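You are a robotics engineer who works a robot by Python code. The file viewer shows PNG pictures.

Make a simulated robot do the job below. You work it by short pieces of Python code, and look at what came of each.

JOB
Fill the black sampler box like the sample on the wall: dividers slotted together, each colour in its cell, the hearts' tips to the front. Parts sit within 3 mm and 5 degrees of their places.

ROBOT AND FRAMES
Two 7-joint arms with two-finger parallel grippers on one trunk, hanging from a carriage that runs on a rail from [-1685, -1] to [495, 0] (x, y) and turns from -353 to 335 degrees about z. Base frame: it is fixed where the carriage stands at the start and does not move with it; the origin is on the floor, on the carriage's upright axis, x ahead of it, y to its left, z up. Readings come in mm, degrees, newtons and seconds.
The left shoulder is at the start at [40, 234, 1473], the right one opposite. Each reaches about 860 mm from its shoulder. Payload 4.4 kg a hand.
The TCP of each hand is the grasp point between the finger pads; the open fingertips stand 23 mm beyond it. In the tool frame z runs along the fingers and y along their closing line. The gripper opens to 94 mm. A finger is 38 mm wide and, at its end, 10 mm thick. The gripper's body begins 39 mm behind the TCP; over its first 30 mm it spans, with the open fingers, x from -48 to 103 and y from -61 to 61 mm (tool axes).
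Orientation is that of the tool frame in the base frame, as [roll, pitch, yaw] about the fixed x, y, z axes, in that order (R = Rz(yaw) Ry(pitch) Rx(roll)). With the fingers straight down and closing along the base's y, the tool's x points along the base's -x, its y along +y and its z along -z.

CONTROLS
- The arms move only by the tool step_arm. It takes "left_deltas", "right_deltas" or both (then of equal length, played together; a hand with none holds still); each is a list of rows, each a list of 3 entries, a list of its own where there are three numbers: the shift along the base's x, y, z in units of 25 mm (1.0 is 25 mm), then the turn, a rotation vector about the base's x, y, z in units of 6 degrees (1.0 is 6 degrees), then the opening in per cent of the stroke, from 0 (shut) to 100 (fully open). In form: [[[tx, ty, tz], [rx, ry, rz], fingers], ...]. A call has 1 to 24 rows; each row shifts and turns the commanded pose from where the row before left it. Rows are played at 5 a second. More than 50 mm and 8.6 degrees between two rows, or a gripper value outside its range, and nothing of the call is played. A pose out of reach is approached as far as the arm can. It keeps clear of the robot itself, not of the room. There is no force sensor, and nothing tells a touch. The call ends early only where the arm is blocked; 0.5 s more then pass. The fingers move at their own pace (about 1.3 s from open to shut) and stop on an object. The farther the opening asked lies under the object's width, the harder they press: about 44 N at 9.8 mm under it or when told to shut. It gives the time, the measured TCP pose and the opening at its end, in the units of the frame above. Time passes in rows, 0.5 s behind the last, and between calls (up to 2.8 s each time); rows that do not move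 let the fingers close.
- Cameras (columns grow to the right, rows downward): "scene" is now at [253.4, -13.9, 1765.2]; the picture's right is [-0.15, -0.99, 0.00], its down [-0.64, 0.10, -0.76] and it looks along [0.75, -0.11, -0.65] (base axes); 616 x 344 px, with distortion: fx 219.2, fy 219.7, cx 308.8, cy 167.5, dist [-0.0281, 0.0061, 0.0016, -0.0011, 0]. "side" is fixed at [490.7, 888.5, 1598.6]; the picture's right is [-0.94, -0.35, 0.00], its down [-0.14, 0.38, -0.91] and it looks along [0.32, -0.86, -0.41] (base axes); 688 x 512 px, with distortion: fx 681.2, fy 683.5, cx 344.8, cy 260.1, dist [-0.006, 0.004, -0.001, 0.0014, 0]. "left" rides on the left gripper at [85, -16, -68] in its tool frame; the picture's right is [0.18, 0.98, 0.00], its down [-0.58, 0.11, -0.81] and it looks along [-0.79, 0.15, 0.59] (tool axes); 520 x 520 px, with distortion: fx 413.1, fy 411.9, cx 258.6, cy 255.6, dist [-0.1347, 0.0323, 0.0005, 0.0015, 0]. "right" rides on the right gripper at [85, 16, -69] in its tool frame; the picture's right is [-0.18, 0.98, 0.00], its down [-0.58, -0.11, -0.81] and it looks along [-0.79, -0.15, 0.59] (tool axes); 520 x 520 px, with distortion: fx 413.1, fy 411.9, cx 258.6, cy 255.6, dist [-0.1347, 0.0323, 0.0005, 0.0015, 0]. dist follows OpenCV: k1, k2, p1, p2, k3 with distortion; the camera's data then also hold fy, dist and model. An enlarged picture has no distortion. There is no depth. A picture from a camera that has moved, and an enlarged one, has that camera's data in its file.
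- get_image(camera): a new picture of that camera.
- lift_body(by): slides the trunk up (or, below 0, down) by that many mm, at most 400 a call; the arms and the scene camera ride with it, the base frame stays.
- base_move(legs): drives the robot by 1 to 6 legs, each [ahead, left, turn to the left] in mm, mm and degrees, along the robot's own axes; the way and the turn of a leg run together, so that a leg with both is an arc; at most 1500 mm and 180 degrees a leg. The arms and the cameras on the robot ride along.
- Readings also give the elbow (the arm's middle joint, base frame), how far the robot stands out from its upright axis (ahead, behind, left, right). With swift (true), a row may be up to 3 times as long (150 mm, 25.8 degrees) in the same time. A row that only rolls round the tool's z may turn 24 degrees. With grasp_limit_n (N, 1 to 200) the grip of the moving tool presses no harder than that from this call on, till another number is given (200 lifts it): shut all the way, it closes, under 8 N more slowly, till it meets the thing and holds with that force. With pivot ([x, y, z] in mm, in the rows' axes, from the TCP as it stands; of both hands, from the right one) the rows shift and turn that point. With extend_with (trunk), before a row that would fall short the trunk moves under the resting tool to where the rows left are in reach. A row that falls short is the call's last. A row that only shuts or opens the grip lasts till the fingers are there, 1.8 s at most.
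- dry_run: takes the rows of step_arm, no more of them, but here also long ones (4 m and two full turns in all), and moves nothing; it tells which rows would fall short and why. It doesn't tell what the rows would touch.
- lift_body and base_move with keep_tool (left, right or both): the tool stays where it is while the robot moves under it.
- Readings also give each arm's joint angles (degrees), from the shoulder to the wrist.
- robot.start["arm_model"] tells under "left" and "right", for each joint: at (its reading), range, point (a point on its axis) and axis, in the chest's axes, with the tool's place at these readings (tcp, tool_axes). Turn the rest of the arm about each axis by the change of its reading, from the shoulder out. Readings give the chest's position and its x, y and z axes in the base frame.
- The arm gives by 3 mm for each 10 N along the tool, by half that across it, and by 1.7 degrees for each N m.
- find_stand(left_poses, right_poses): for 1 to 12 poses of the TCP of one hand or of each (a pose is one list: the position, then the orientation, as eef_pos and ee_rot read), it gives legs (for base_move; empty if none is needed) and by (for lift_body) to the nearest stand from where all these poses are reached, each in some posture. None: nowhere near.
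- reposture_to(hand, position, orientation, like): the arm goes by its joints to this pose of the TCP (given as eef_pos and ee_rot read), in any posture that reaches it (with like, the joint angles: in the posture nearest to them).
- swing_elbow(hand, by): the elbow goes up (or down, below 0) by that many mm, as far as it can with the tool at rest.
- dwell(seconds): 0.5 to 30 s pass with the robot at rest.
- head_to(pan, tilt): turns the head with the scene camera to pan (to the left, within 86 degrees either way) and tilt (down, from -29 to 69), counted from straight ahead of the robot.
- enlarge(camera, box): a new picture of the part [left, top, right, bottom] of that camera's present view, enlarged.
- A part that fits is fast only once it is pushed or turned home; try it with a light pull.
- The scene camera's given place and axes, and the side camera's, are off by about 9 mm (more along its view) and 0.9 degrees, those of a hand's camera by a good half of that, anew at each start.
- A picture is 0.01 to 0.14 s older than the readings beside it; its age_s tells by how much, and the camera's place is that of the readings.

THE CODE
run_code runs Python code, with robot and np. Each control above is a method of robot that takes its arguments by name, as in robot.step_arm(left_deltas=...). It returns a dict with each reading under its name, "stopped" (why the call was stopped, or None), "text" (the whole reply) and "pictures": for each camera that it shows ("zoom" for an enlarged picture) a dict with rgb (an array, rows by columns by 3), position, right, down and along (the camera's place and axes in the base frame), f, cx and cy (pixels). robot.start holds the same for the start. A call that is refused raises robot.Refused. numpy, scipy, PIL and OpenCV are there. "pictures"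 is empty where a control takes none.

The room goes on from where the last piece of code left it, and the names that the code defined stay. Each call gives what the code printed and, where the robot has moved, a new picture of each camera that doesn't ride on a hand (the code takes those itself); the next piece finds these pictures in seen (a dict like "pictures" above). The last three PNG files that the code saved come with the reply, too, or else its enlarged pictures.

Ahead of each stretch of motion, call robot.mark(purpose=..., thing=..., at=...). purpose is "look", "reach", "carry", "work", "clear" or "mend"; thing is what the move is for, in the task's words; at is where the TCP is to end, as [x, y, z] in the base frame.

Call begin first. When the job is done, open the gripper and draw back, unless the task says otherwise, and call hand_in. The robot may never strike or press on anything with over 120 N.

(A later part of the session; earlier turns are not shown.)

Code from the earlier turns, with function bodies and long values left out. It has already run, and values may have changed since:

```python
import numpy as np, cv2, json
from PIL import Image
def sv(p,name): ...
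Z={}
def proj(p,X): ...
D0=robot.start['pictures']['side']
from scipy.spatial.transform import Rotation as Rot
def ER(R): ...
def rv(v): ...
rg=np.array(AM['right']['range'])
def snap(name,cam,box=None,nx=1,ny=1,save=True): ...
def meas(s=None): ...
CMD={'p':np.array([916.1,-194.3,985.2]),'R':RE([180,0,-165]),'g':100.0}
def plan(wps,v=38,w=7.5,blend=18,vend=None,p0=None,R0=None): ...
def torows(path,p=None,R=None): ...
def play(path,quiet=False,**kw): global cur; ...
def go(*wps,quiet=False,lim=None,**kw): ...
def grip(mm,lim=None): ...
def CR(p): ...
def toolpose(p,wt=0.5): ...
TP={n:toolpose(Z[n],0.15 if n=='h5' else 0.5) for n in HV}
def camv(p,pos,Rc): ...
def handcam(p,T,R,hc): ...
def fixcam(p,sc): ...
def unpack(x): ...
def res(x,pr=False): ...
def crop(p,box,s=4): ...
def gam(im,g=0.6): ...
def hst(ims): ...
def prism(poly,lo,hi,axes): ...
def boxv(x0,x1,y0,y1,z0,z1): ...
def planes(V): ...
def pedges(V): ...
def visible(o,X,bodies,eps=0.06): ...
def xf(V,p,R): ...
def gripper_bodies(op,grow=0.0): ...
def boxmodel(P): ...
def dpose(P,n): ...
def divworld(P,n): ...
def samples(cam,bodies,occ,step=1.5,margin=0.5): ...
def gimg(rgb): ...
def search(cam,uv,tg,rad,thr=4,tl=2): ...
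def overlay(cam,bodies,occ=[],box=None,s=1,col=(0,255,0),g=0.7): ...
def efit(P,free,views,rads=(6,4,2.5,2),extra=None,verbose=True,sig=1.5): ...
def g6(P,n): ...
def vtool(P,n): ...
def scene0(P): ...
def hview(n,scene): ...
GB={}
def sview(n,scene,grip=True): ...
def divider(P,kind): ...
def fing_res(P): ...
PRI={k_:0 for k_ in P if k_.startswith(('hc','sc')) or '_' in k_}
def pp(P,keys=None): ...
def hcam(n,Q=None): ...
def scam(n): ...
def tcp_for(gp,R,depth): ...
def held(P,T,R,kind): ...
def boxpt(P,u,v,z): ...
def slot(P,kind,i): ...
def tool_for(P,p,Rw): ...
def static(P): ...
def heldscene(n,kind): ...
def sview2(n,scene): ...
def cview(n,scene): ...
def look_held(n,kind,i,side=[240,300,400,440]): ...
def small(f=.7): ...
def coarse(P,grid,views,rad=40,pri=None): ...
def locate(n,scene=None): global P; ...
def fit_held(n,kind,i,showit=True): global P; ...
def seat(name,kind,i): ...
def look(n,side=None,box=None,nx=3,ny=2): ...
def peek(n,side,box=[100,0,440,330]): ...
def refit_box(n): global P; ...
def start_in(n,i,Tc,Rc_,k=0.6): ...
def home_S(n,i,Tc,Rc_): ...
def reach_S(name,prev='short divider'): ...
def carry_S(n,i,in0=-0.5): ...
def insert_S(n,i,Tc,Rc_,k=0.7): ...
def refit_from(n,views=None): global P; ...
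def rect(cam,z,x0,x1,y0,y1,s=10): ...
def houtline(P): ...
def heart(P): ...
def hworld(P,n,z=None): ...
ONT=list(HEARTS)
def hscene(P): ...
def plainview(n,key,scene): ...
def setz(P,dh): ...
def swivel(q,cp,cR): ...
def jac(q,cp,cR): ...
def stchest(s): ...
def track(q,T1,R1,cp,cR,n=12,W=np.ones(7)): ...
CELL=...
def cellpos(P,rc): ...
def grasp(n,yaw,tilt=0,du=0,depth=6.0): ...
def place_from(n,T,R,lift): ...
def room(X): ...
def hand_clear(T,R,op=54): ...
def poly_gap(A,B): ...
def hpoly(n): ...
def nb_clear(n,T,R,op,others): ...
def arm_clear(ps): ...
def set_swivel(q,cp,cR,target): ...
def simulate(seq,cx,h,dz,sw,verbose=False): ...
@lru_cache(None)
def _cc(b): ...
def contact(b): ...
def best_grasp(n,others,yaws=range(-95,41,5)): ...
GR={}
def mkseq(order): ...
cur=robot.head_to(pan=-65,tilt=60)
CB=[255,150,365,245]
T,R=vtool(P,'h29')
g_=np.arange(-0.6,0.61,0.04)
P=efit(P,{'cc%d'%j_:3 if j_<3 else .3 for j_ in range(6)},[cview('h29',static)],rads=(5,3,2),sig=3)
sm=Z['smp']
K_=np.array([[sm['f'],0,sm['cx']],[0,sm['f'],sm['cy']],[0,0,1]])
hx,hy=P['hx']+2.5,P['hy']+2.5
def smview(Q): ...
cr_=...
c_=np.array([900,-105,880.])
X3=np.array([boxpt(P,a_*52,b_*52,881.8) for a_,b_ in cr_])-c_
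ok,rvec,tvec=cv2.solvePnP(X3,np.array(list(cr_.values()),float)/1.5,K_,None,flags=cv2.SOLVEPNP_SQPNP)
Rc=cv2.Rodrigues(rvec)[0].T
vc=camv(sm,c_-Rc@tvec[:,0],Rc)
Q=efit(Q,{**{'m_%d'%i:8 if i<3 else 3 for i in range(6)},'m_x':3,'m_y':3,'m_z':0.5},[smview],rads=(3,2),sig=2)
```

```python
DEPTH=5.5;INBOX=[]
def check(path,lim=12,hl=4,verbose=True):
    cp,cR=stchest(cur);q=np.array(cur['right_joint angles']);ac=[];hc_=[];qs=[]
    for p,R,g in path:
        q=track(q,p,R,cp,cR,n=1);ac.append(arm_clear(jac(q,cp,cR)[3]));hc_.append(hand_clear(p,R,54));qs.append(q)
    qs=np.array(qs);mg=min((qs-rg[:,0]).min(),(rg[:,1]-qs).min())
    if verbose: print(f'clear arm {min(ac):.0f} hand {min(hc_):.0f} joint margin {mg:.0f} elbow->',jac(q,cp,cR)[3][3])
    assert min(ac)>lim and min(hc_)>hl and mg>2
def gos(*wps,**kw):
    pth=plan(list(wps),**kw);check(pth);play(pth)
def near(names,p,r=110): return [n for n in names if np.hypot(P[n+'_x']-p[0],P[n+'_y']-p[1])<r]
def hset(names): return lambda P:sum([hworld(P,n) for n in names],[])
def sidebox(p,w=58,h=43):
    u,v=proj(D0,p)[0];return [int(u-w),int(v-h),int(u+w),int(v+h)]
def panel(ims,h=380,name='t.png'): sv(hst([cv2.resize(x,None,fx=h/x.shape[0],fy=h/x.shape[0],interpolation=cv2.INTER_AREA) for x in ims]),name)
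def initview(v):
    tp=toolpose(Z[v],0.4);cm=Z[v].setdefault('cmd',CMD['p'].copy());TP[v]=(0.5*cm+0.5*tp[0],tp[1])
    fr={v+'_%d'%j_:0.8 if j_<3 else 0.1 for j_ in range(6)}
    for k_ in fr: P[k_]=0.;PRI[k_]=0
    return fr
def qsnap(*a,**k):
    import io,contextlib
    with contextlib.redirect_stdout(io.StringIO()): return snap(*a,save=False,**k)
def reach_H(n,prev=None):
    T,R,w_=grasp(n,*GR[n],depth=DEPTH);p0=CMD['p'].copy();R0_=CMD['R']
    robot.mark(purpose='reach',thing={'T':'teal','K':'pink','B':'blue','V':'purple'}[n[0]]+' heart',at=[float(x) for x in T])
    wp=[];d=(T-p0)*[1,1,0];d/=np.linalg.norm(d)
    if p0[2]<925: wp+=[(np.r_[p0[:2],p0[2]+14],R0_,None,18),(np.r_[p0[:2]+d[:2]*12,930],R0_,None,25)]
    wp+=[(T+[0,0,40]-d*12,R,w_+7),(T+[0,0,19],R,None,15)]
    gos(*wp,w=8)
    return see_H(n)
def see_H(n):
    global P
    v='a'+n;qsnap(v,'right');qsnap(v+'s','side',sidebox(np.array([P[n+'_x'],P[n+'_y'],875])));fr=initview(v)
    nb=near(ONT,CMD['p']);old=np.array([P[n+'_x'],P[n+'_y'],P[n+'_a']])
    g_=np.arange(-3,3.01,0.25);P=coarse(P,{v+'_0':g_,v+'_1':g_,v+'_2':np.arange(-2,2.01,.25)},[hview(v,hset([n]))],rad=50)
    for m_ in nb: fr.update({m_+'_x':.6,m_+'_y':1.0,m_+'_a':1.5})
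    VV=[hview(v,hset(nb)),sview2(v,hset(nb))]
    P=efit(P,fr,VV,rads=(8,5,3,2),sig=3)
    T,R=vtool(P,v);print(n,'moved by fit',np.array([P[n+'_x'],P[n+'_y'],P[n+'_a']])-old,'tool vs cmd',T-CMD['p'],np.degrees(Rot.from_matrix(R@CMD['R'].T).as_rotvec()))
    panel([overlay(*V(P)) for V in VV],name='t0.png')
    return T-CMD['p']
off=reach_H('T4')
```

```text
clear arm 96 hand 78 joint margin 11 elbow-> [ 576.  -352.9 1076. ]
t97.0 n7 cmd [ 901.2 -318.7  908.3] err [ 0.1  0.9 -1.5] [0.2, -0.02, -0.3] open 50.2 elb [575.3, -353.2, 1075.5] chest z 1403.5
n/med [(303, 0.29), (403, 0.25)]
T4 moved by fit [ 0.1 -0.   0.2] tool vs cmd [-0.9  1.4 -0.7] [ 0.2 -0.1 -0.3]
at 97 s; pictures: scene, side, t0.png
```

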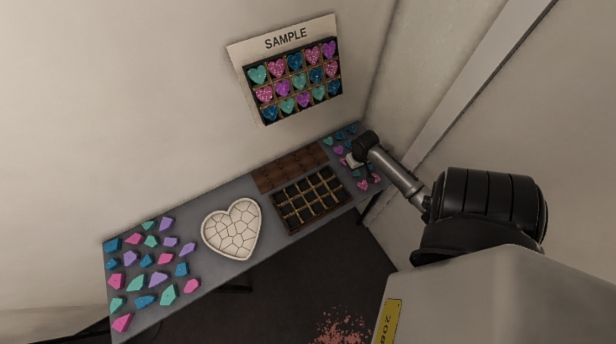

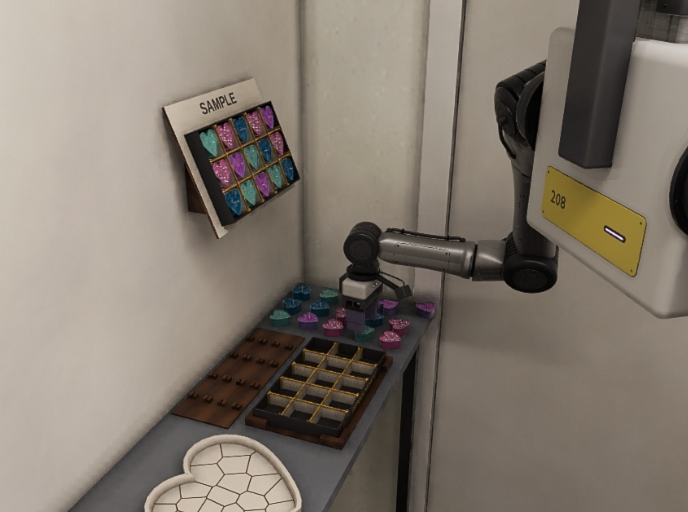

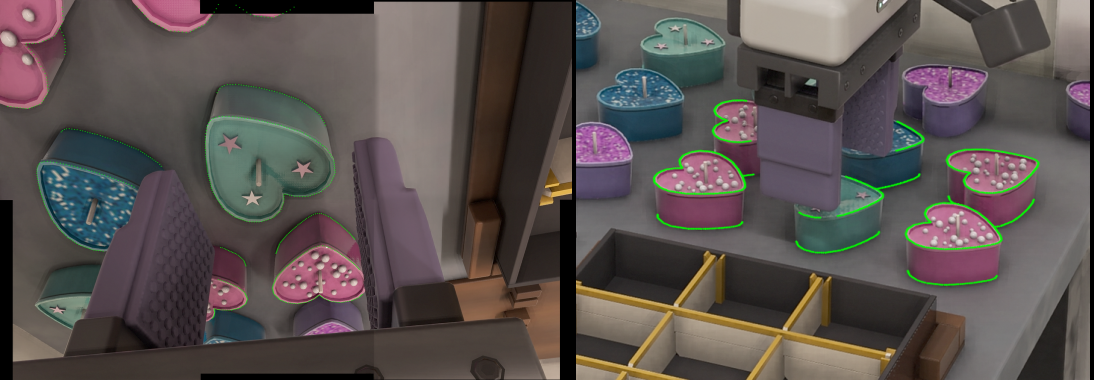

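```python
HELD={}
def heldH(P,T,R):
    return T+R@(HELD['p']+[P['in0'],P['in1'],P['in2']]),R@rv([P['in3'],P['in4'],P['in5']])@HELD['R']
def heldHscene(v,other=None):
    def f_(P):
        p,Rw=heldH(P,*vtool(P,v));return [(xf(V,p,Rw),u) for V,u in heart(P)]+(other(P) if other else [])
    return f_
def grip_H(n,off,k=0.7):
    T,R,w_=grasp(n,*GR[n],depth=DEPTH);Tc=T-k*off
    gos((Tc+[0,0,9],R,None,9),(Tc,R,None,8))
    grip(0,lim=15)
    print('opening',cur['right_opening'],'expected',round(w_,1));assert w_-4.5<cur['right_opening']<w_+1.5
    HELD.update(n=n,p=R.T@(np.array([P[n+'_x'],P[n+'_y'],P['H_z']+P['H_h']])-T),R=R.T@rv([0,0,P[n+'_a']]));ONT.remove(n)
    for j_ in range(6): P['in%d'%j_]=0.
def fit_inhand(v,views=None):
    global P
    V=[hview(v,heldHscene(v))]
    GB[v]=gripper_bodies(Z[v]['state']['right_opening']+2.5,0.0)
    P=coarse(P,{'in0':np.arange(-3,3.01,.25),'in1':np.arange(-1,1.01,.25),'in2':np.arange(-2,2.01,.25),'in5':np.arange(-5,5.01,1)},V,rad=60)
    P=efit(P,dict(in0=2,in1=1,in2=2,in3=1.5,in4=2,in5=4),V+(views or []),rads=(8,5,3,2),sig=2)
    pp(P,['in%d'%j_ for j_ in range(6)]);return V[0]
grip_H('T4',off)
qsnap('gT4','right');initview('gT4');V=fit_inhand('gT4');sv(overlay(*V(P),box=(350,150,1250,950),s=0.9),'t.png')
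```

```text
clear arm 96 hand 96 joint margin 22 elbow-> [ 577.  -349.3 1073.9]
t98.1 n4 cmd [ 901.9 -319.7  889.8] err [0.9 2.  0.4] [0.29, -0.13, -0.3] open 50.2 elb [577.0, -348.8, 1072.2] chest z 1403.5
t99.3 n1 cmd [ 901.9 -319.7  889.8] err [0.9 2.1 0.3] [0.29, -0.13, -0.3] open 41.4 elb [577.0, -348.8, 1072.2] chest z 1403.5
opening 41.4 expected 43.3
n/med [(87, 0.36)]
in0 0.37(0.12), in1 0.08(0.07), in2 -0.22(0.17), in3 0.20(0.29), in4 0.21(0.20), in5 -0.52(0.30)
at 99 s; pictures: scene, side, t.png
```

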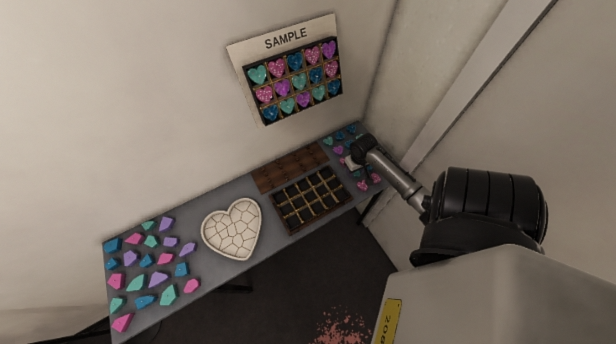

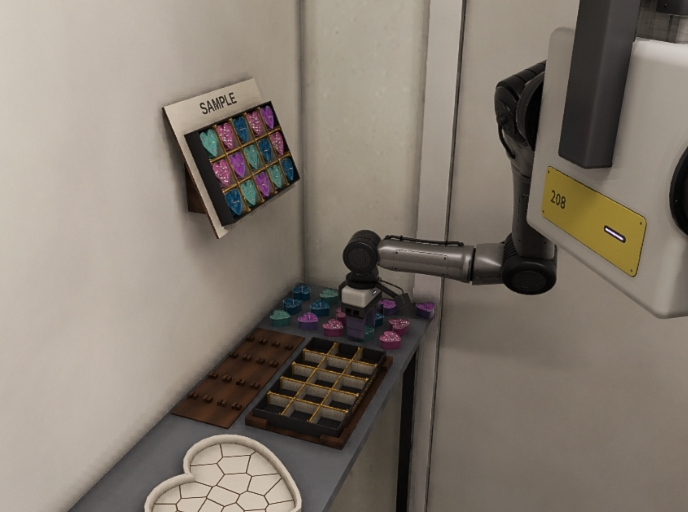

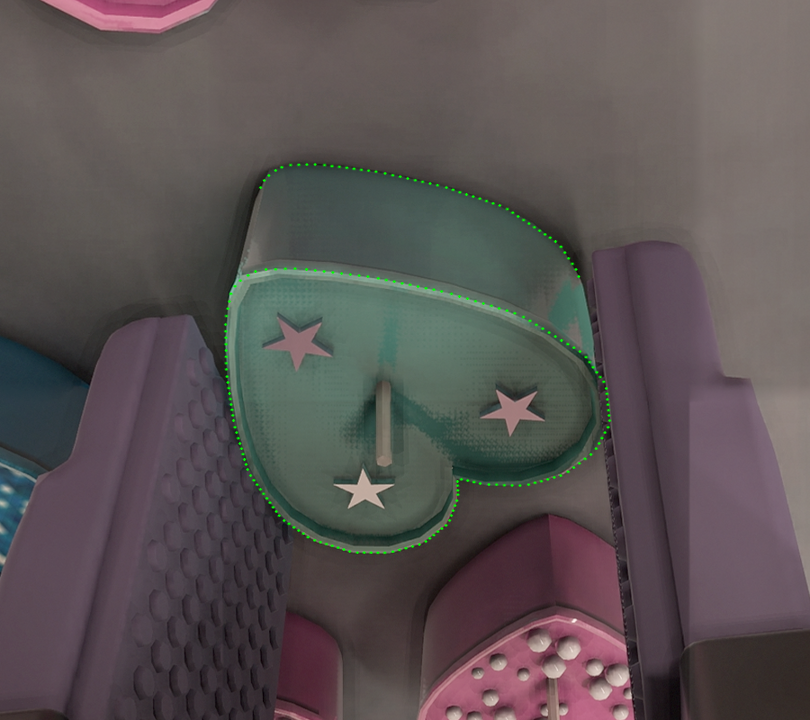

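```python
CN={'T':'teal','K':'pink','B':'blue','V':'purple'}
TIPS=np.array([[sx*18.3,sy*22.5,23] for sx in (1,-1) for sy in (1,-1)])
def release_pose(n,gap=0.9):
    """tool pose with the heart level over its cell and the fingertips just above the grid"""
    Rin=rv([P['in3'],P['in4'],P['in5']])@HELD['R'];pin=HELD['p']+[P['in0'],P['in1'],P['in2']]
    R=rv([0,0,P['byaw']])@Rin.T;T=cellpos(P,CELL[n])-R@pin
    T[2]+=P['z0']+P['H']+gap-xf(TIPS,T,R)[:,2].min()
    return T,R
def boxscene(P): return static(P)+sum([hworld(P,m_) for m_ in INBOX],[])
def see_place(v,n,name='t.png'):
    global P
    qsnap(v,'right');qsnap(v+'s','side',sidebox(cellpos(P,CELL[n])+[0,0,8]));fr=initview(v)
    fit_inhand(v)
    def V0_(P):
        cam,B,occ=hview(v,boxscene)(P);return cam,B,occ+[V for V,u in heldHscene(v)(P)]
    g_=np.arange(-2.6,2.61,0.2);P=coarse(P,{v+'_%d'%j_:g_ for j_ in range(3)},[V0_])
    fr.update(in0=1,in1=1,in2=1,in3=1,in4=1,in5=2)
    VV=[hview(v,heldHscene(v,boxscene)),sview2(v,heldHscene(v,boxscene))];GB[v]=gripper_bodies(Z[v]['state']['right_opening']+2.5,0.0)
    P=efit(P,fr,VV,rads=(4,3,2),sig=3)
    T,R=vtool(P,v);p,Rw=heldH(P,T,R);er=np.degrees(Rot.from_matrix(R@CMD['R'].T).as_rotvec())
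    print('heart off cell',np.round(p-cellpos(P,CELL[n]),2).tolist(),'rot',ER(Rw)-[0,0,P['byaw']],'tips over grid',round(xf(TIPS,T,R)[:,2].min()-P['z0']-P['H'],1),'tool vs cmd',T-CMD['p'],er)
    panel([overlay(*V(P)) for V in VV],name=name)
    return T-CMD['p'],er
def carry_H(n):
    T,R=release_pose(n);p0=CMD['p'].copy();R0_=CMD['R'];d=(T-p0)*[1,1,0];d/=np.linalg.norm(d)
    robot.mark(purpose='carry',thing=CN[n[0]]+' heart',at=[float(x) for x in T])
    up=-R0_[:,2];hz=p0[2]+48
    gos((p0+up*12,R0_,None,12),(p0+up*40,R0_,None,24),(np.r_[(p0+up*40+d*25)[:2],hz],R0_),(np.r_[(T-d*8)[:2],max(hz,T[2]+30)],R),(T+[0,0,17],R,None,10),v=36,w=7.5)
    assert cur['right_opening']>38
    return see_place('p'+n,n)
off,er=carry_H('T4')
```

```text
clear arm 93 hand 82 joint margin 7 elbow-> [ 559.9 -183.9 1028.8]
t102.4 n13 cmd [854.7 -51.8 922.9] err [1.7 2.3 0.6] [-0.09, 0.06, -0.04] open 41.3 elb [560.2, -178.4, 1029.5] chest z 1403.5
n/med [(84, 0.34)]
in0 0.50(0.12), in1 0.12(0.07), in2 -0.34(0.17), in3 0.30(0.29), in4 0.36(0.20), in5 -0.42(0.29)
n/med [(1058, 0.37), (722, 0.18)]
heart off cell [1.19, 1.56, 27.34] rot [-0.   0.2 -0.1] tips over grid 17.6 tool vs cmd [ 1.2  1.5 -0.3] [ 0.   0.1 -0. ]
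at 102 s; pictures: scene, side, t.png
```

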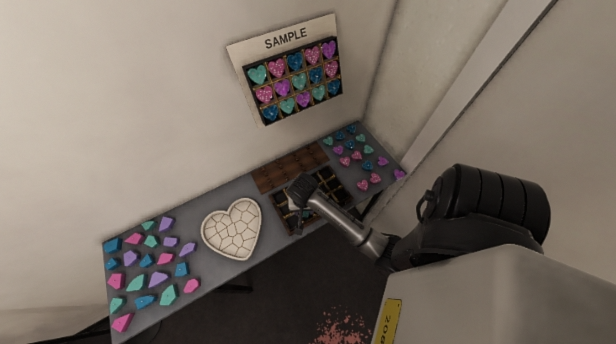

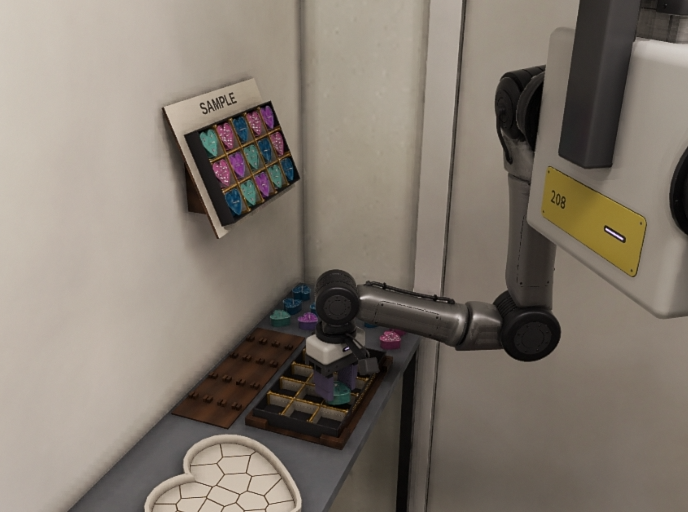

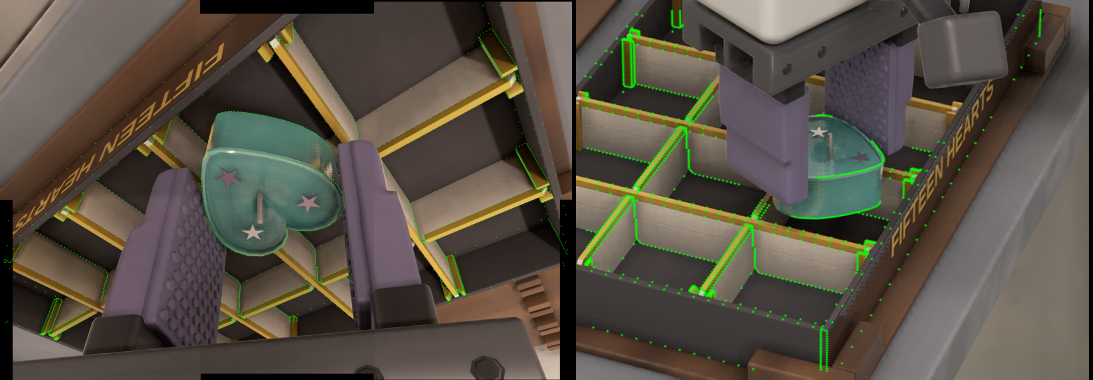

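```python
def lower_H(n,off,er,k=0.85):
    T,R=release_pose(n);Tc=T-k*off-[0,0,0.2];Rc=rv(-0.5*er)@R
    gos((Tc+[0,0,13],Rc,None,5),(Tc,Rc,None,6))
    return see_place('q'+n,n)
off,er=lower_H('T4',off,er)
```

```text
clear arm 264 hand 128 joint margin 10 elbow-> [ 555.7 -185.2 1029.1]
t103.7 n5 cmd [853.6 -53.2 906.1] err [ 1.2  1.3 -0.9] [-0.1, 0.2, -0.06] open 41.3 elb [554.8, -185.1, 1027.4] chest z 1403.5
n/med [(74, 0.32)]
in0 0.47(0.15), in1 0.11(0.07), in2 -0.31(0.19), in3 0.24(0.30), in4 0.33(0.23), in5 -0.50(0.32)
n/med [(706, 0.38), (647, 0.18)]
heart off cell [-0.37, -0.16, 9.89] rot [ 0.   0.2 -0. ] tips over grid 0.2 tool vs cmd [ 0.7  1.1 -0.9] [ 0.   0.2 -0.1]
at 104 s; pictures: scene, side, t.png
```

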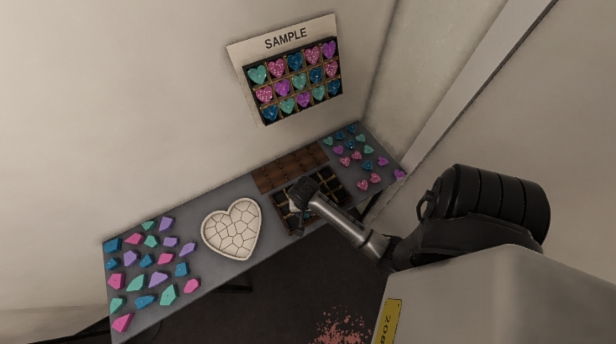

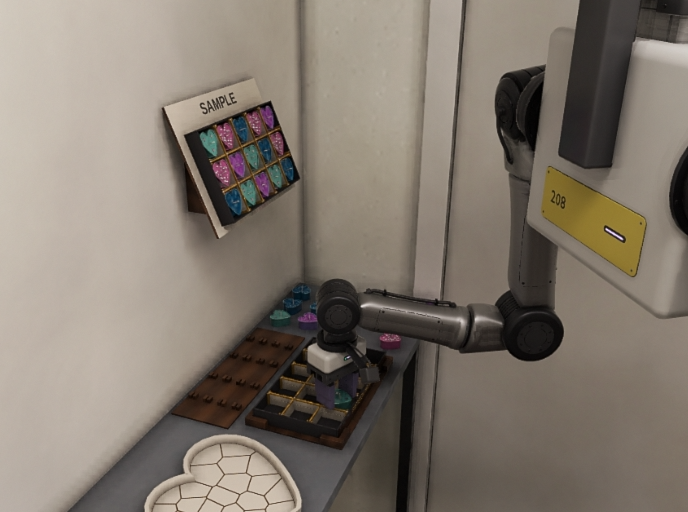

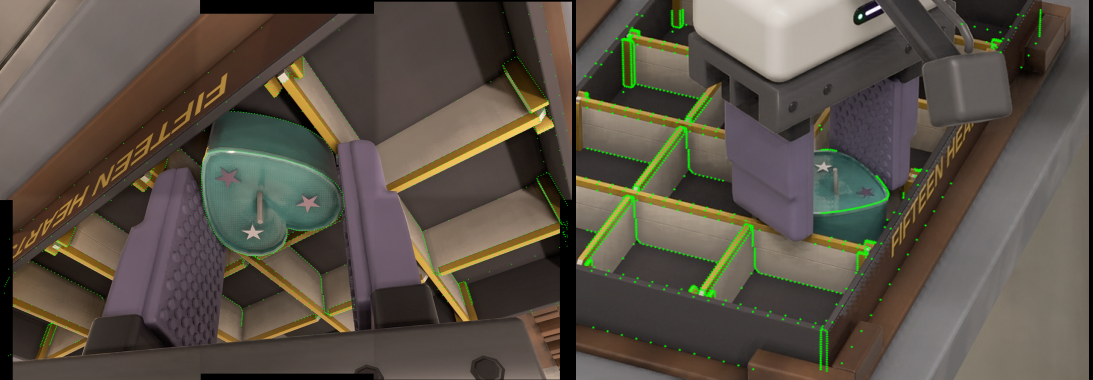

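```python
RES={}
def release_H(n,op=50.3):
    global P
    robot.mark(purpose='clear',thing=CN[n[0]]+' heart',at=[float(x) for x in CMD['p']+[0,0,25]])
    grip(op)
    v='r'+n;qsnap(v,'right');qsnap(v+'s','side',sidebox(cellpos(P,CELL[n])+[0,0,8]));fr=initview(v)
    c_=cellpos(P,CELL[n]);P[n+'_x'],P[n+'_y'],P[n+'_z']=c_;P[n+'_a']=P['byaw']
    def V0_(P):
        cam,B,occ=hview(v,boxscene)(P);return cam,B,occ+[V for V,u in hworld(P,n)]
    g_=np.arange(-2.6,2.61,0.2);P=coarse(P,{v+'_%d'%j_:g_ for j_ in range(3)},[V0_]);P=efit(P,fr,[V0_],rads=(4,2),sig=3,verbose=False)
    def V1_(P):
        cam,B,occ=hview(v,hset([n]))(P);return cam,B,occ+[V for V,u in static(P)]
    def V2_(P):
        cam,B,occ=sview2(v,hset([n]))(P);return cam,B,occ+[V for V,u in static(P)]
    P=coarse(P,{n+'_x':np.arange(-4,4.01,.25),n+'_y':np.arange(-4,4.01,.25),n+'_a':np.arange(-12,12.1,1)},[V1_,V2_],rad=70)
    P=efit(P,{n+'_x':3,n+'_y':3,n+'_z':2,n+'_a':8},[V1_,V2_],rads=(6,4,3,2),sig=2)
    INBOX.append(n);RES[n]=np.r_[np.array([P[n+'_x'],P[n+'_y'],P[n+'_z']])-c_,P[n+'_a']-P['byaw']];print('SETTLED',n,'dx dy dz yaw',RES[n])
    panel([overlay(*V1_(P)),overlay(*V2_(P))],name='t.png')
    return RES[n]
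release_H('T4')
```

```text
t104.4 n1 cmd [853.6 -53.2 906.1] err [ 0.5  2.7 -0.3] [-0.1, 0.2, -0.06] open 50.8 elb [554.8, -185.1, 1027.4] chest z 1403.5
n/med [(68, 0.32), (40, 0.28)]
SETTLED T4 dx dy dz yaw [1.1 1.3 0.4 0.3]
at 104 s; pictures: scene, side, t.png
```

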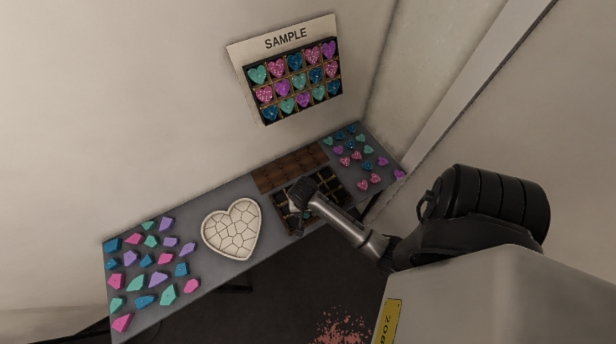

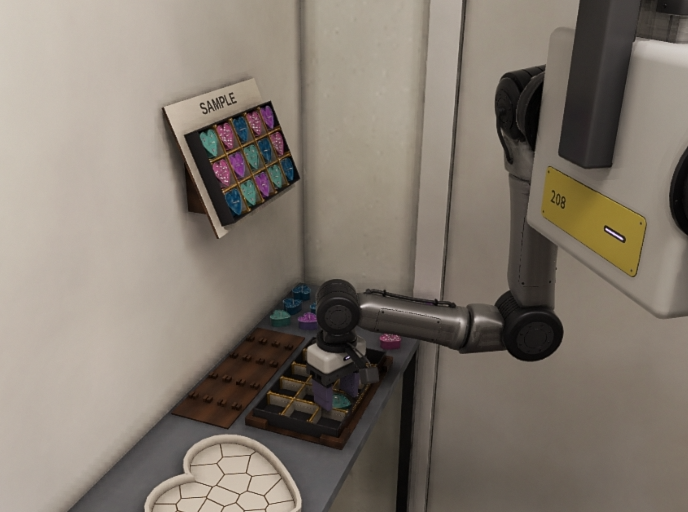

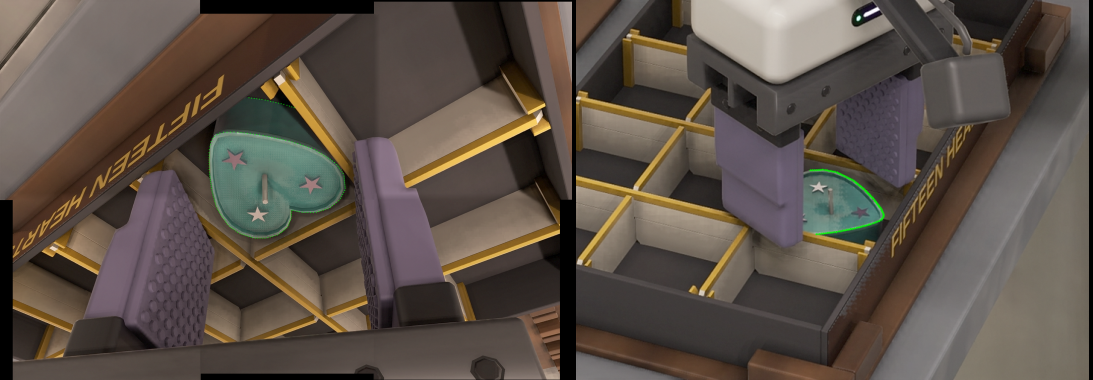

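```python
def lower_H(n,off,er,k=0.8,gap=1.3):
    T,R=release_pose(n,gap);Tc=T-k*off;Rc=rv(-0.5*er)@R
    gos((Tc+[0,0,12.5],Rc,None,5),(Tc,Rc,None,6))
    return see_place('q'+n,n)
def fetch(n):
    off=reach_H(n);assert np.abs(off).max()<3.5
    grip_H(n,off)
    qsnap('g'+n,'right');initview('g'+n);fit_inhand('g'+n)
    assert abs(P['in2'])<2 and abs(P['in5'])<8
    return carry_H(n)
off,er=fetch('K3')
assert max(abs(P['in3']),abs(P['in4']))<2.5 and np.abs(off).max()<3.5
off,er=lower_H('K3',off,er)
```

```text
clear arm 160 hand 127 joint margin 9 elbow-> [ 505.8 -289.  1056. ]
t107.1 n11 cmd [ 832.1 -305.5  908.3] err [ 0.6  0.5 -0.1] [0.14, 0.0, -0.0] open 50.8 elb [507.2, -283.5, 1054.4] chest z 1403.5
n/med [(174, 0.36), (142, 0.35)]
K3 moved by fit [ 0.1 -0.1  0.2] tool vs cmd [-0.7  1.  -0.5] [ 0.1  0.  -0. ]
clear arm 164 hand 150 joint margin 18 elbow-> [ 506.2 -282.9 1053.9]
t108.1 n4 cmd [ 832.4 -306.1  889.7] err [0.9 1.5 0.1] [0.21, -0.07, -0.0] open 50.8 elb [506.1, -283.6, 1056.0] chest z 1403.5
t109.7 n1 cmd [ 832.4 -306.1  889.7] err [0.9 1.6 0. ] [0.21, -0.07, -0.0] open 41.3 elb [506.1, -283.6, 1056.0] chest z 1403.5
opening 41.3 expected 43.0
n/med [(88, 0.33)]
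in0 -0.09(0.15), in1 0.35(0.08), in2 -0.07(0.18), in3 0.13(0.30), in4 0.08(0.19), in5 0.64(0.35)
clear arm 162 hand 83 joint margin 7 elbow-> [ 604.4 -125.5 1030.8]
t112.8 n14 cmd [899.6   5.4 922.9] err [0.3 0.7 0.7] [-0.04, 0.0, -0.41] open 41.3 elb [606.3, -123.3, 1030.2] chest z 1403.0
n/med [(88, 0.54)]
in0 -0.15(0.16), in1 0.37(0.09), in2 0.07(0.19), in3 0.02(0.33), in4 0.12(0.21), in5 0.63(0.37)
n/med [(903, 0.4), (652, 0.18)]
heart off cell [1.09, -0.25, 26.62] rot [ 0.2 -0.1 -0.4] tips over grid 17.4 tool vs cmd [ 1.  -0.1 -0.5] [ 0.  -0.  -0.4]
clear arm 236 hand 89 joint margin 10 elbow-> [ 602.  -126.1 1030.1]
t114.1 n5 cmd [898.7   5.6 906.7] err [ 0.4  1.2 -0.6] [0.3, -0.24, -0.0] open 41.3 elb [600.0, -124.8, 1032.4] chest z 1403.0
n/med [(79, 0.39)]
in0 0.02(0.17), in1 0.65(0.09), in2 -0.23(0.20), in3 0.43(0.33), in4 0.19(0.20), in5 1.57(0.37)
n/med [(671, 0.5), (503, 0.17)]
heart off cell [0.06, 0.99, 10.09] rot [-0.   0.4 -0.8] tips over grid 0.3 tool vs cmd [ 0.9  0.3 -1.4] [ 0.3 -0.1 -0.1]
at 114 s; pictures: scene, side, t0.png, t.png
```

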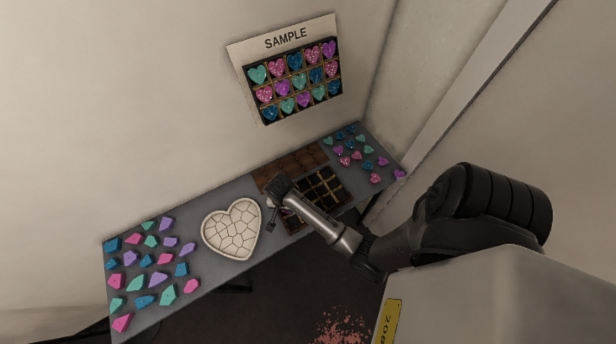

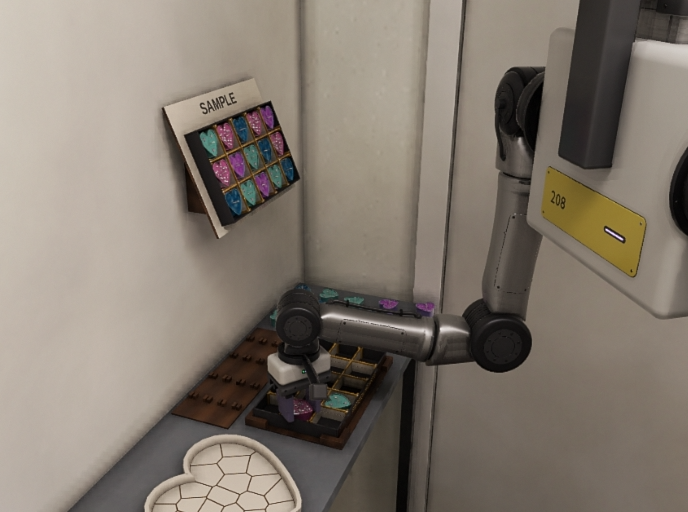

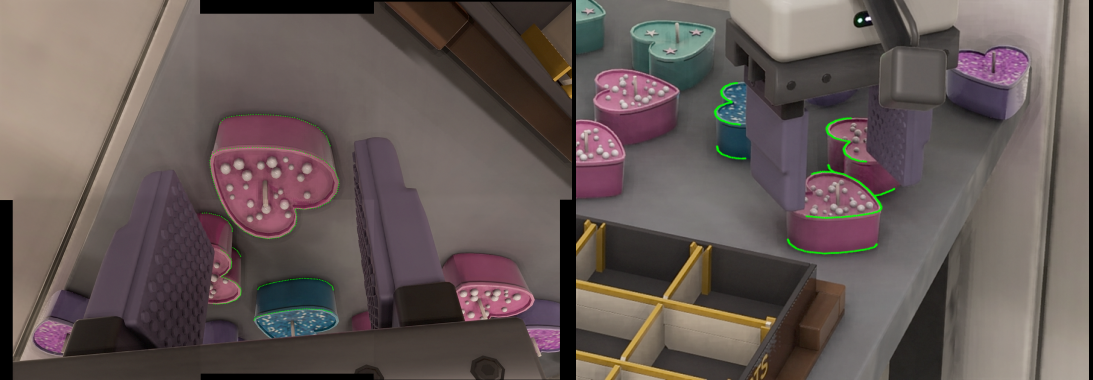

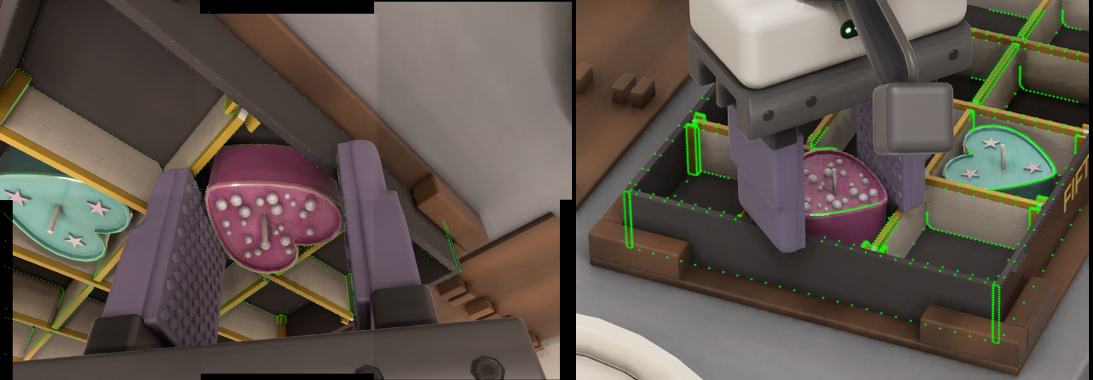

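```python
go((CMD['p']+[-0.5,-1.3,0.4],CMD['R']))
off,er=see_place('q2K3','K3',name='t0.png')
release_H('K3')
```

```text
t114.7 n2 cmd [898.2   4.3 907.1] err [-0.1  2.7  0.2] [0.3, -0.24, -0.0] open 41.3 elb [602.9, -125.7, 1029.3] chest z 1403.0
n/med [(77, 0.39)]
in0 0.03(0.18), in1 0.65(0.09), in2 -0.25(0.21), in3 0.40(0.33), in4 0.19(0.21), in5 1.52(0.37)
n/med [(664, 0.49), (500, 0.18)]
heart off cell [-0.26, 0.38, 10.37] rot [-0.1  0.2 -0.8] tips over grid 0.6 tool vs cmd [ 1.   1.1 -1.4] [ 0.3 -0.2 -0.1]
t115.5 n1 cmd [898.2   4.3 907.1] err [-0.1  2.6  0.1] [0.3, -0.24, -0.0] open 50.3 elb [602.9, -125.7, 1029.3] chest z 1403.0
n/med [(72, 0.33), (38, 0.26)]
SETTLED K3 dx dy dz yaw [ 0.  -0.3  0.4 -0.9]
at 116 s; pictures: scene, side, t0.png, t.png
```

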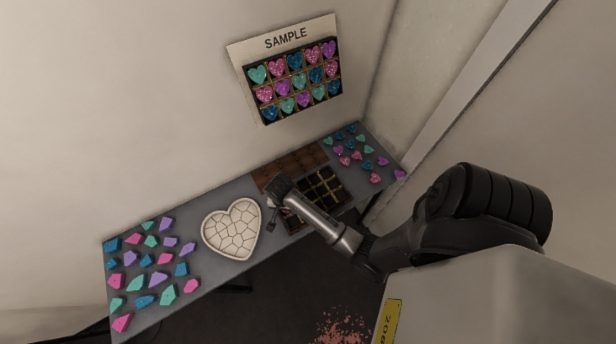

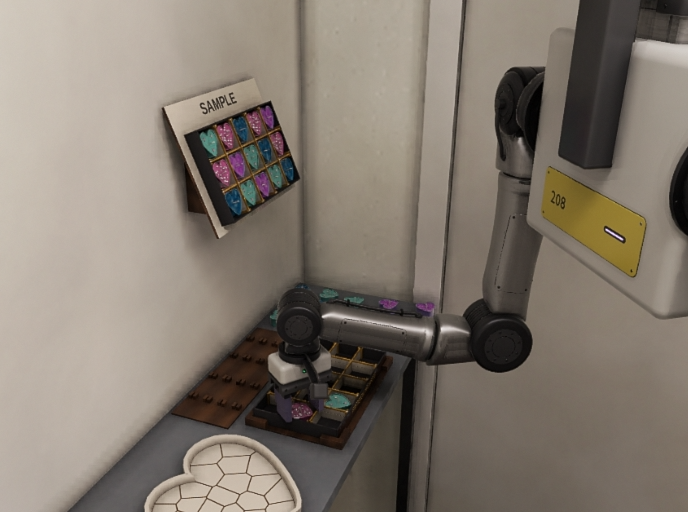

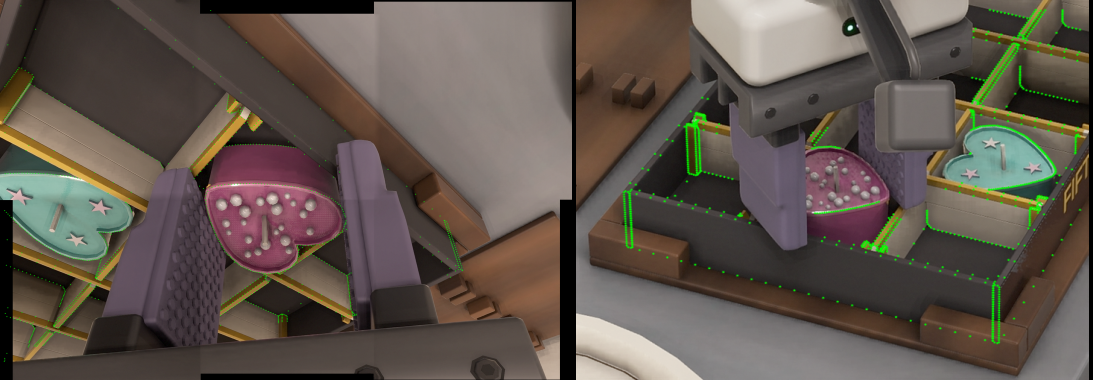

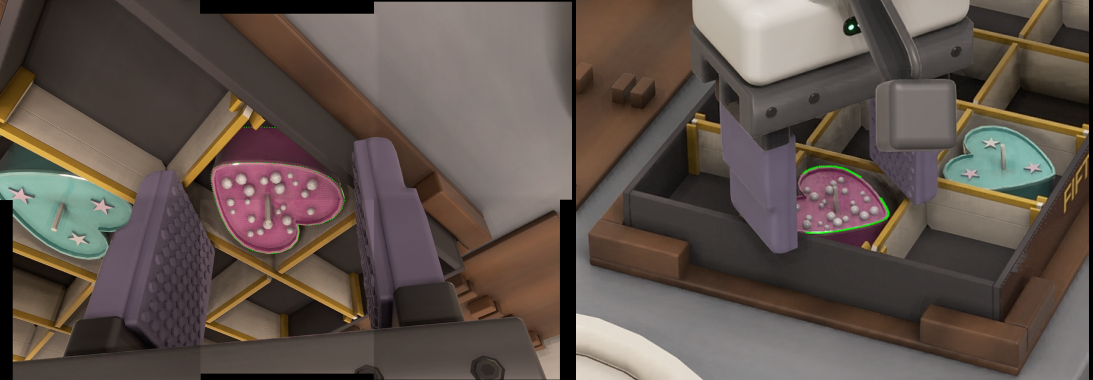

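```python
def heart_off(n):
    v=LASTV[0];T,R=vtool(P,v);p,Rw=heldH(P,T,R);return (p-cellpos(P,CELL[n]))[:2],ER(Rw)-[0,0,P['byaw']],xf(TIPS,T,R)[:,2].min()-P['z0']-P['H']
LASTV=['']
def finish(n,off,er):
    assert max(abs(P['in3']),abs(P['in4']))<3 and np.abs(off).max()<3.5
    lower_H(n,off,er,gap=1.7);LASTV[0]='q'+n
    d,a_,gp=heart_off(n)
    assert np.linalg.norm(d)<3 and abs(a_[2])<3 and gp<3.5
    if np.linalg.norm(d)>1.2:
        go((CMD['p']+np.r_[-d,max(0,0.8-gp)],CMD['R']));see_place('q2'+n,n);LASTV[0]='q2'+n;d,a_,gp=heart_off(n);assert np.linalg.norm(d)<1.4
    r_=release_H(n)
    a0=np.array(Image.open('t0.png'));a1=np.array(Image.open('t.png'));panel([a0[:,:575],a1],h=330);import os;os.remove('t0.png')
    assert np.linalg.norm(r_[:2])<2.5 and abs(r_[3])<4 and abs(r_[2])<1.5
def do(n): finish(n,*fetch(n))
do('K1')
```

```text
clear arm 167 hand 41 joint margin 8 elbow-> [ 638.2 -276.4 1047.1]
t118.4 n12 cmd [ 962.7 -309.8  908.3] err [-1.5  0.3 -0.6] [-0.0, 0.0, 0.0] open 50.3 elb [638.3, -275.0, 1045.0] chest z 1403.8
n/med [(284, 0.38), (310, 0.4)]
K1 moved by fit [0.  0.2 0.1] tool vs cmd [-2.3 -0.5  0.3] [-0.1 -0.  -0.1]
clear arm 168 hand 56 joint margin 16 elbow-> [ 639.4 -272.8 1047. ]
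t119.4 n4 cmd [ 964.4 -309.3  889.1] err [0.1 2.  0.2] [-0.08, -0.06, 0.0] open 50.3 elb [642.0, -273.5, 1047.7] chest z 1403.8
t120.8 n1 cmd [ 964.4 -309.3  889.1] err [0.1 2.  0.2] [-0.08, -0.06, 0.0] open 41.5 elb [642.0, -273.5, 1047.7] chest z 1403.8
opening 41.5 expected 43.0
n/med [(91, 0.45)]
in0 -1.21(0.16), in1 0.36(0.08), in2 -0.56(0.19), in3 0.00(0.32), in4 0.20(0.20), in5 0.41(0.35)
clear arm 168 hand 30 joint margin 8 elbow-> [ 646.1 -153.9 1033.6]
t123.9 n13 cmd [951.3 -47.1 922.9] err [-0.4  1.7 -2.2] [-0.0, 0.0, -0.18] open 41.5 elb [645.6, -152.9, 1032.5] chest z 1403.4
n/med [(89, 0.42)]
in0 -1.14(0.15), in1 0.60(0.08), in2 -0.68(0.18), in3 0.59(0.33), in4 0.42(0.20), in5 1.33(0.35)
n/med [(767, 0.33), (1214, 0.2)]
heart off cell [0.3, -0.05, 26.31] rot [-0.5  0.5 -1.1] tips over grid 16.2 tool vs cmd [ 0.2 -0.2 -1.6] [-0.1 -0.  -0.2]
clear arm 194 hand 51 joint margin 11 elbow-> [ 642.8 -157.1 1032.5]
t125.0 n4 cmd [950.8 -47.3 908.3] err [-0.4  2.2 -1.3] [0.25, 0.11, -0.28] open 41.5 elb [642.1, -155.1, 1033.6] chest z 1403.4
n/med [(78, 0.43)]
in0 -1.18(0.17), in1 0.59(0.08), in2 -0.63(0.20), in3 0.72(0.34), in4 0.44(0.21), in5 1.43(0.38)
n/med [(621, 0.32), (1043, 0.22)]
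heart off cell [-0.45, 0.65, 12.42] rot [ 0.2  0.2 -0.4] tips over grid 2.2 tool vs cmd [-0.3  0.4 -0.9] [ 0.2  0.1 -0.4]
t125.5 n1 cmd [950.8 -47.3 908.3] err [-0.4  2.2 -1.5] [0.25, 0.11, -0.28] open 50.2 elb [642.1, -155.1, 1033.6] chest z 1403.4
n/med [(67, 0.38), (44, 0.21)]
SETTLED K1 dx dy dz yaw [-0.1  0.8  0.4  0. ]
at 126 s; pictures: scene, side, t.png
```

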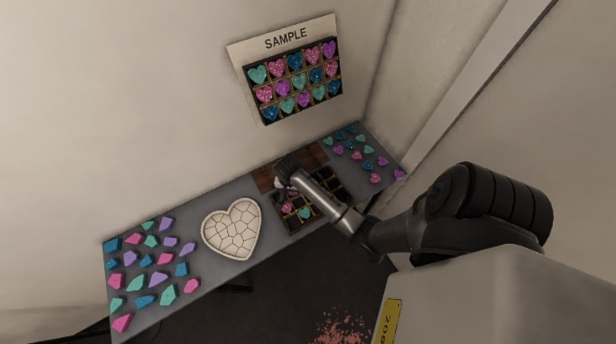

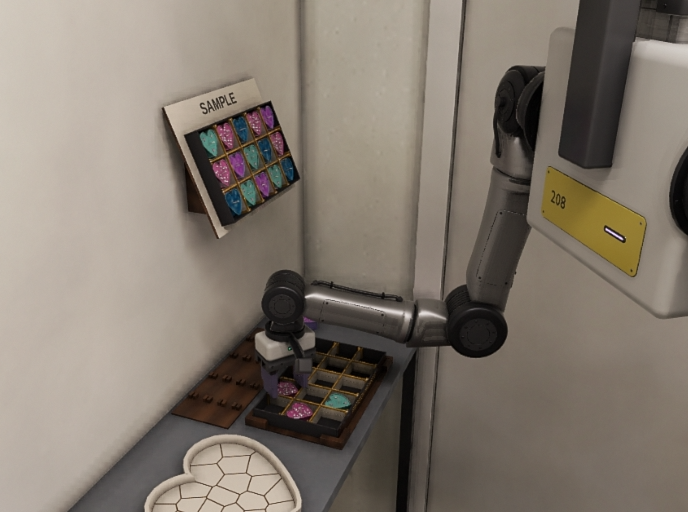

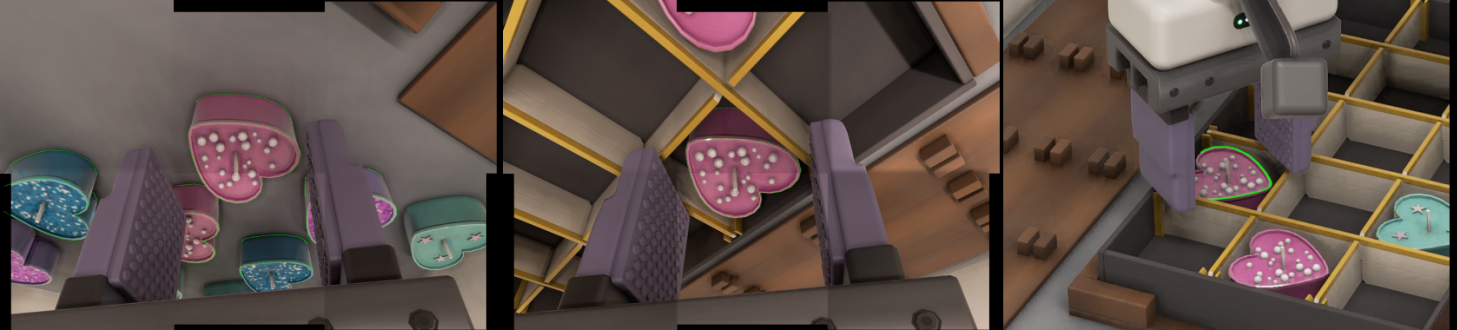

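```python
def eff(off): return np.array([0.8*off[0],0.4+0.5*off[1],-0.7+0.3*off[2]])
def fetch(n):
    off=reach_H(n);assert np.abs(off).max()<3.5
    grip_H(n,eff(off)*[1,1,0.5],k=1)
    qsnap('g'+n,'right');initview('g'+n);fit_inhand('g'+n)
    assert abs(P['in2'])<2 and abs(P['in5'])<8
    return carry_H(n)
_lower=lower_H
def lower_H(n,off,er,gap=1.3): return _lower(n,eff(off),er,k=1,gap=1.2)
import io,contextlib
def do(n,f=None):
    buf=io.StringIO()
    try:
        with contextlib.redirect_stdout(buf): (f or (lambda:finish(n,*fetch(n))))()
    except BaseException:
        print(buf.getvalue());raise
    L=buf.getvalue().splitlines();print('\n'.join(l for l in L if l.startswith(('clear','opening','heart off','SETT',n))));print([l for l in L if l.startswith('in0')][-1]);print([l for l in L if l.startswith('t')][-1])
do('V1')
```

```text
clear arm 132 hand 18 joint margin 10 elbow-> [ 696.1 -296.5 1068.4]
V1 moved by fit [ 0.3 -0.2  0.1] tool vs cmd [-1.2 -0.2  0.1] [ 0.   0.1 -0.2]
clear arm 134 hand 42 joint margin 20 elbow-> [ 698.4 -291.1 1067.2]
opening 41.8 expected 43.5
clear arm 129 hand 10 joint margin 7 elbow-> [ 604.7 -181.2 1028.4]
heart off cell [-1.34, 0.35, 26.14] rot [ 0.2  0.  -0.4] tips over grid 16.5 tool vs cmd [-1.3  0.2 -1.4] [ 0.1 -0.1 -0.4]
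clear arm 235 hand 89 joint margin 10 elbow-> [ 604.6 -184.6 1028.6]
heart off cell [1.2, -0.2, 10.45] rot [ 0.3 -0.2  0.2] tips over grid 1.0 tool vs cmd [ 0.1  0.3 -1.4] [ 0.3  0.  -0.1]
heart off cell [1.07, -0.02, 10.24] rot [ 0.3 -0.3  0.2] tips over grid 0.9 tool vs cmd [ 1.1  0.3 -1.5] [ 0.3  0.  -0.1]
SETTLED V1 dx dy dz yaw [0.6 0.3 0.4 1.8]
in0 0.03(0.19), in1 0.11(0.08), in2 -0.04(0.22), in3 -0.29(0.28), in4 0.25(0.24), in5 -0.92(0.34)
t135.9 n1 cmd [898.5 -48.9 907.4] err [-0.2  0.8 -1.7] [0.29, -0.14, -0.13] open 50.7 elb [602.6, -188.1, 1029.3] chest z 1403.5
at 136 s; pictures: scene, side, t.png
```

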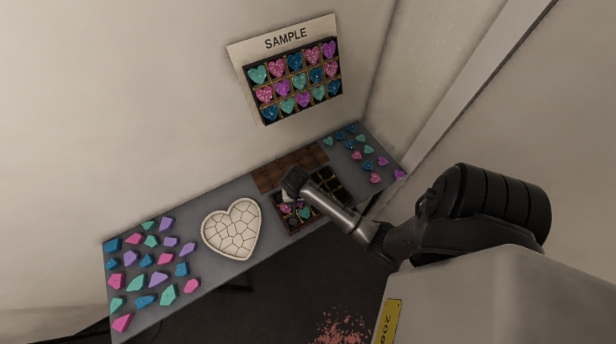

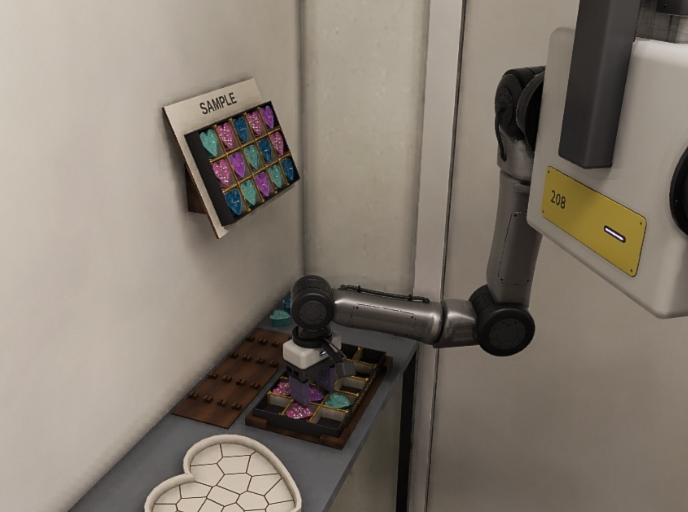

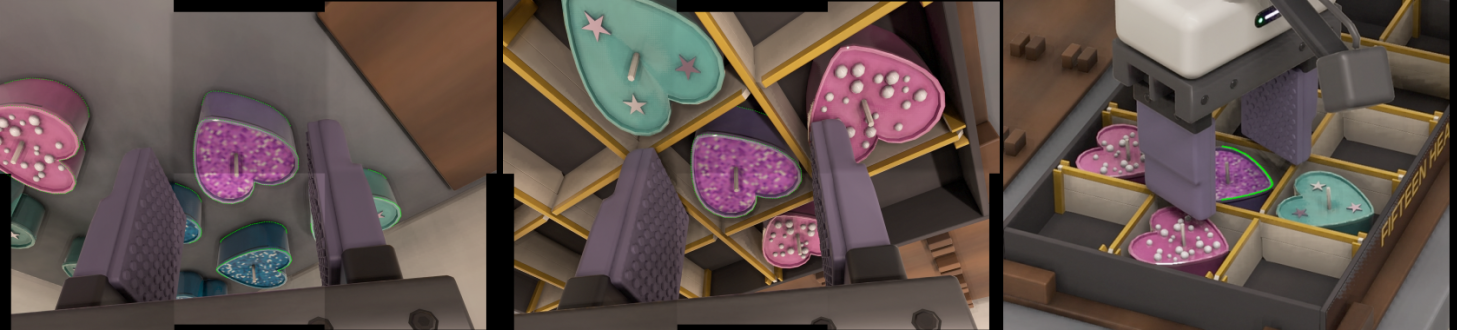

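```python
def finish(n,off,er):
    assert max(abs(P['in3']),abs(P['in4']))<3 and np.abs(off).max()<3.5
    lower_H(n,off,er);LASTV[0]='q'+n
    d,a_,gp=heart_off(n)
    assert np.linalg.norm(d)<3 and abs(a_[2])<3 and gp<3.5
    if np.linalg.norm(d)>1.6:
        go((CMD['p']+np.r_[-d*1.1,max(0,0.8-gp)],CMD['R']));see_place('q2'+n,n);LASTV[0]='q2'+n;d,a_,gp=heart_off(n);assert np.linalg.norm(d)<1.7
    r_=release_H(n)
    a0=np.array(Image.open('t0.png'));a1=np.array(Image.open('t.png'));panel([a0[:,:575],a1],h=330);import os;os.remove('t0.png')
    assert np.linalg.norm(r_[:2])<2.5 and abs(r_[3])<4 and abs(r_[2])<1.5
def eff(off): return np.array([0.2+0.55*off[0],0.35+0.5*off[1],-0.75+0.3*off[2]])
off=reach_H('T1')
```

```text
clear arm 98 hand 8 joint margin 9 elbow-> [ 735.7 -280.7 1078.7]
t138.8 n12 cmd [1080.9 -302.4  906.9] err [-0.4  0.9 -2. ] [0.22, -0.03, -0.17] open 50.7 elb [733.9, -278.2, 1077.5] chest z 1403.5
n/med [(155, 0.42), (189, 0.31)]
T1 moved by fit [ 0.  -0.1  0.3] tool vs cmd [-0.7 -0.2 -0.9] [ 0.2 -0.1 -0.2]
at 139 s; pictures: scene, side, t0.png
```

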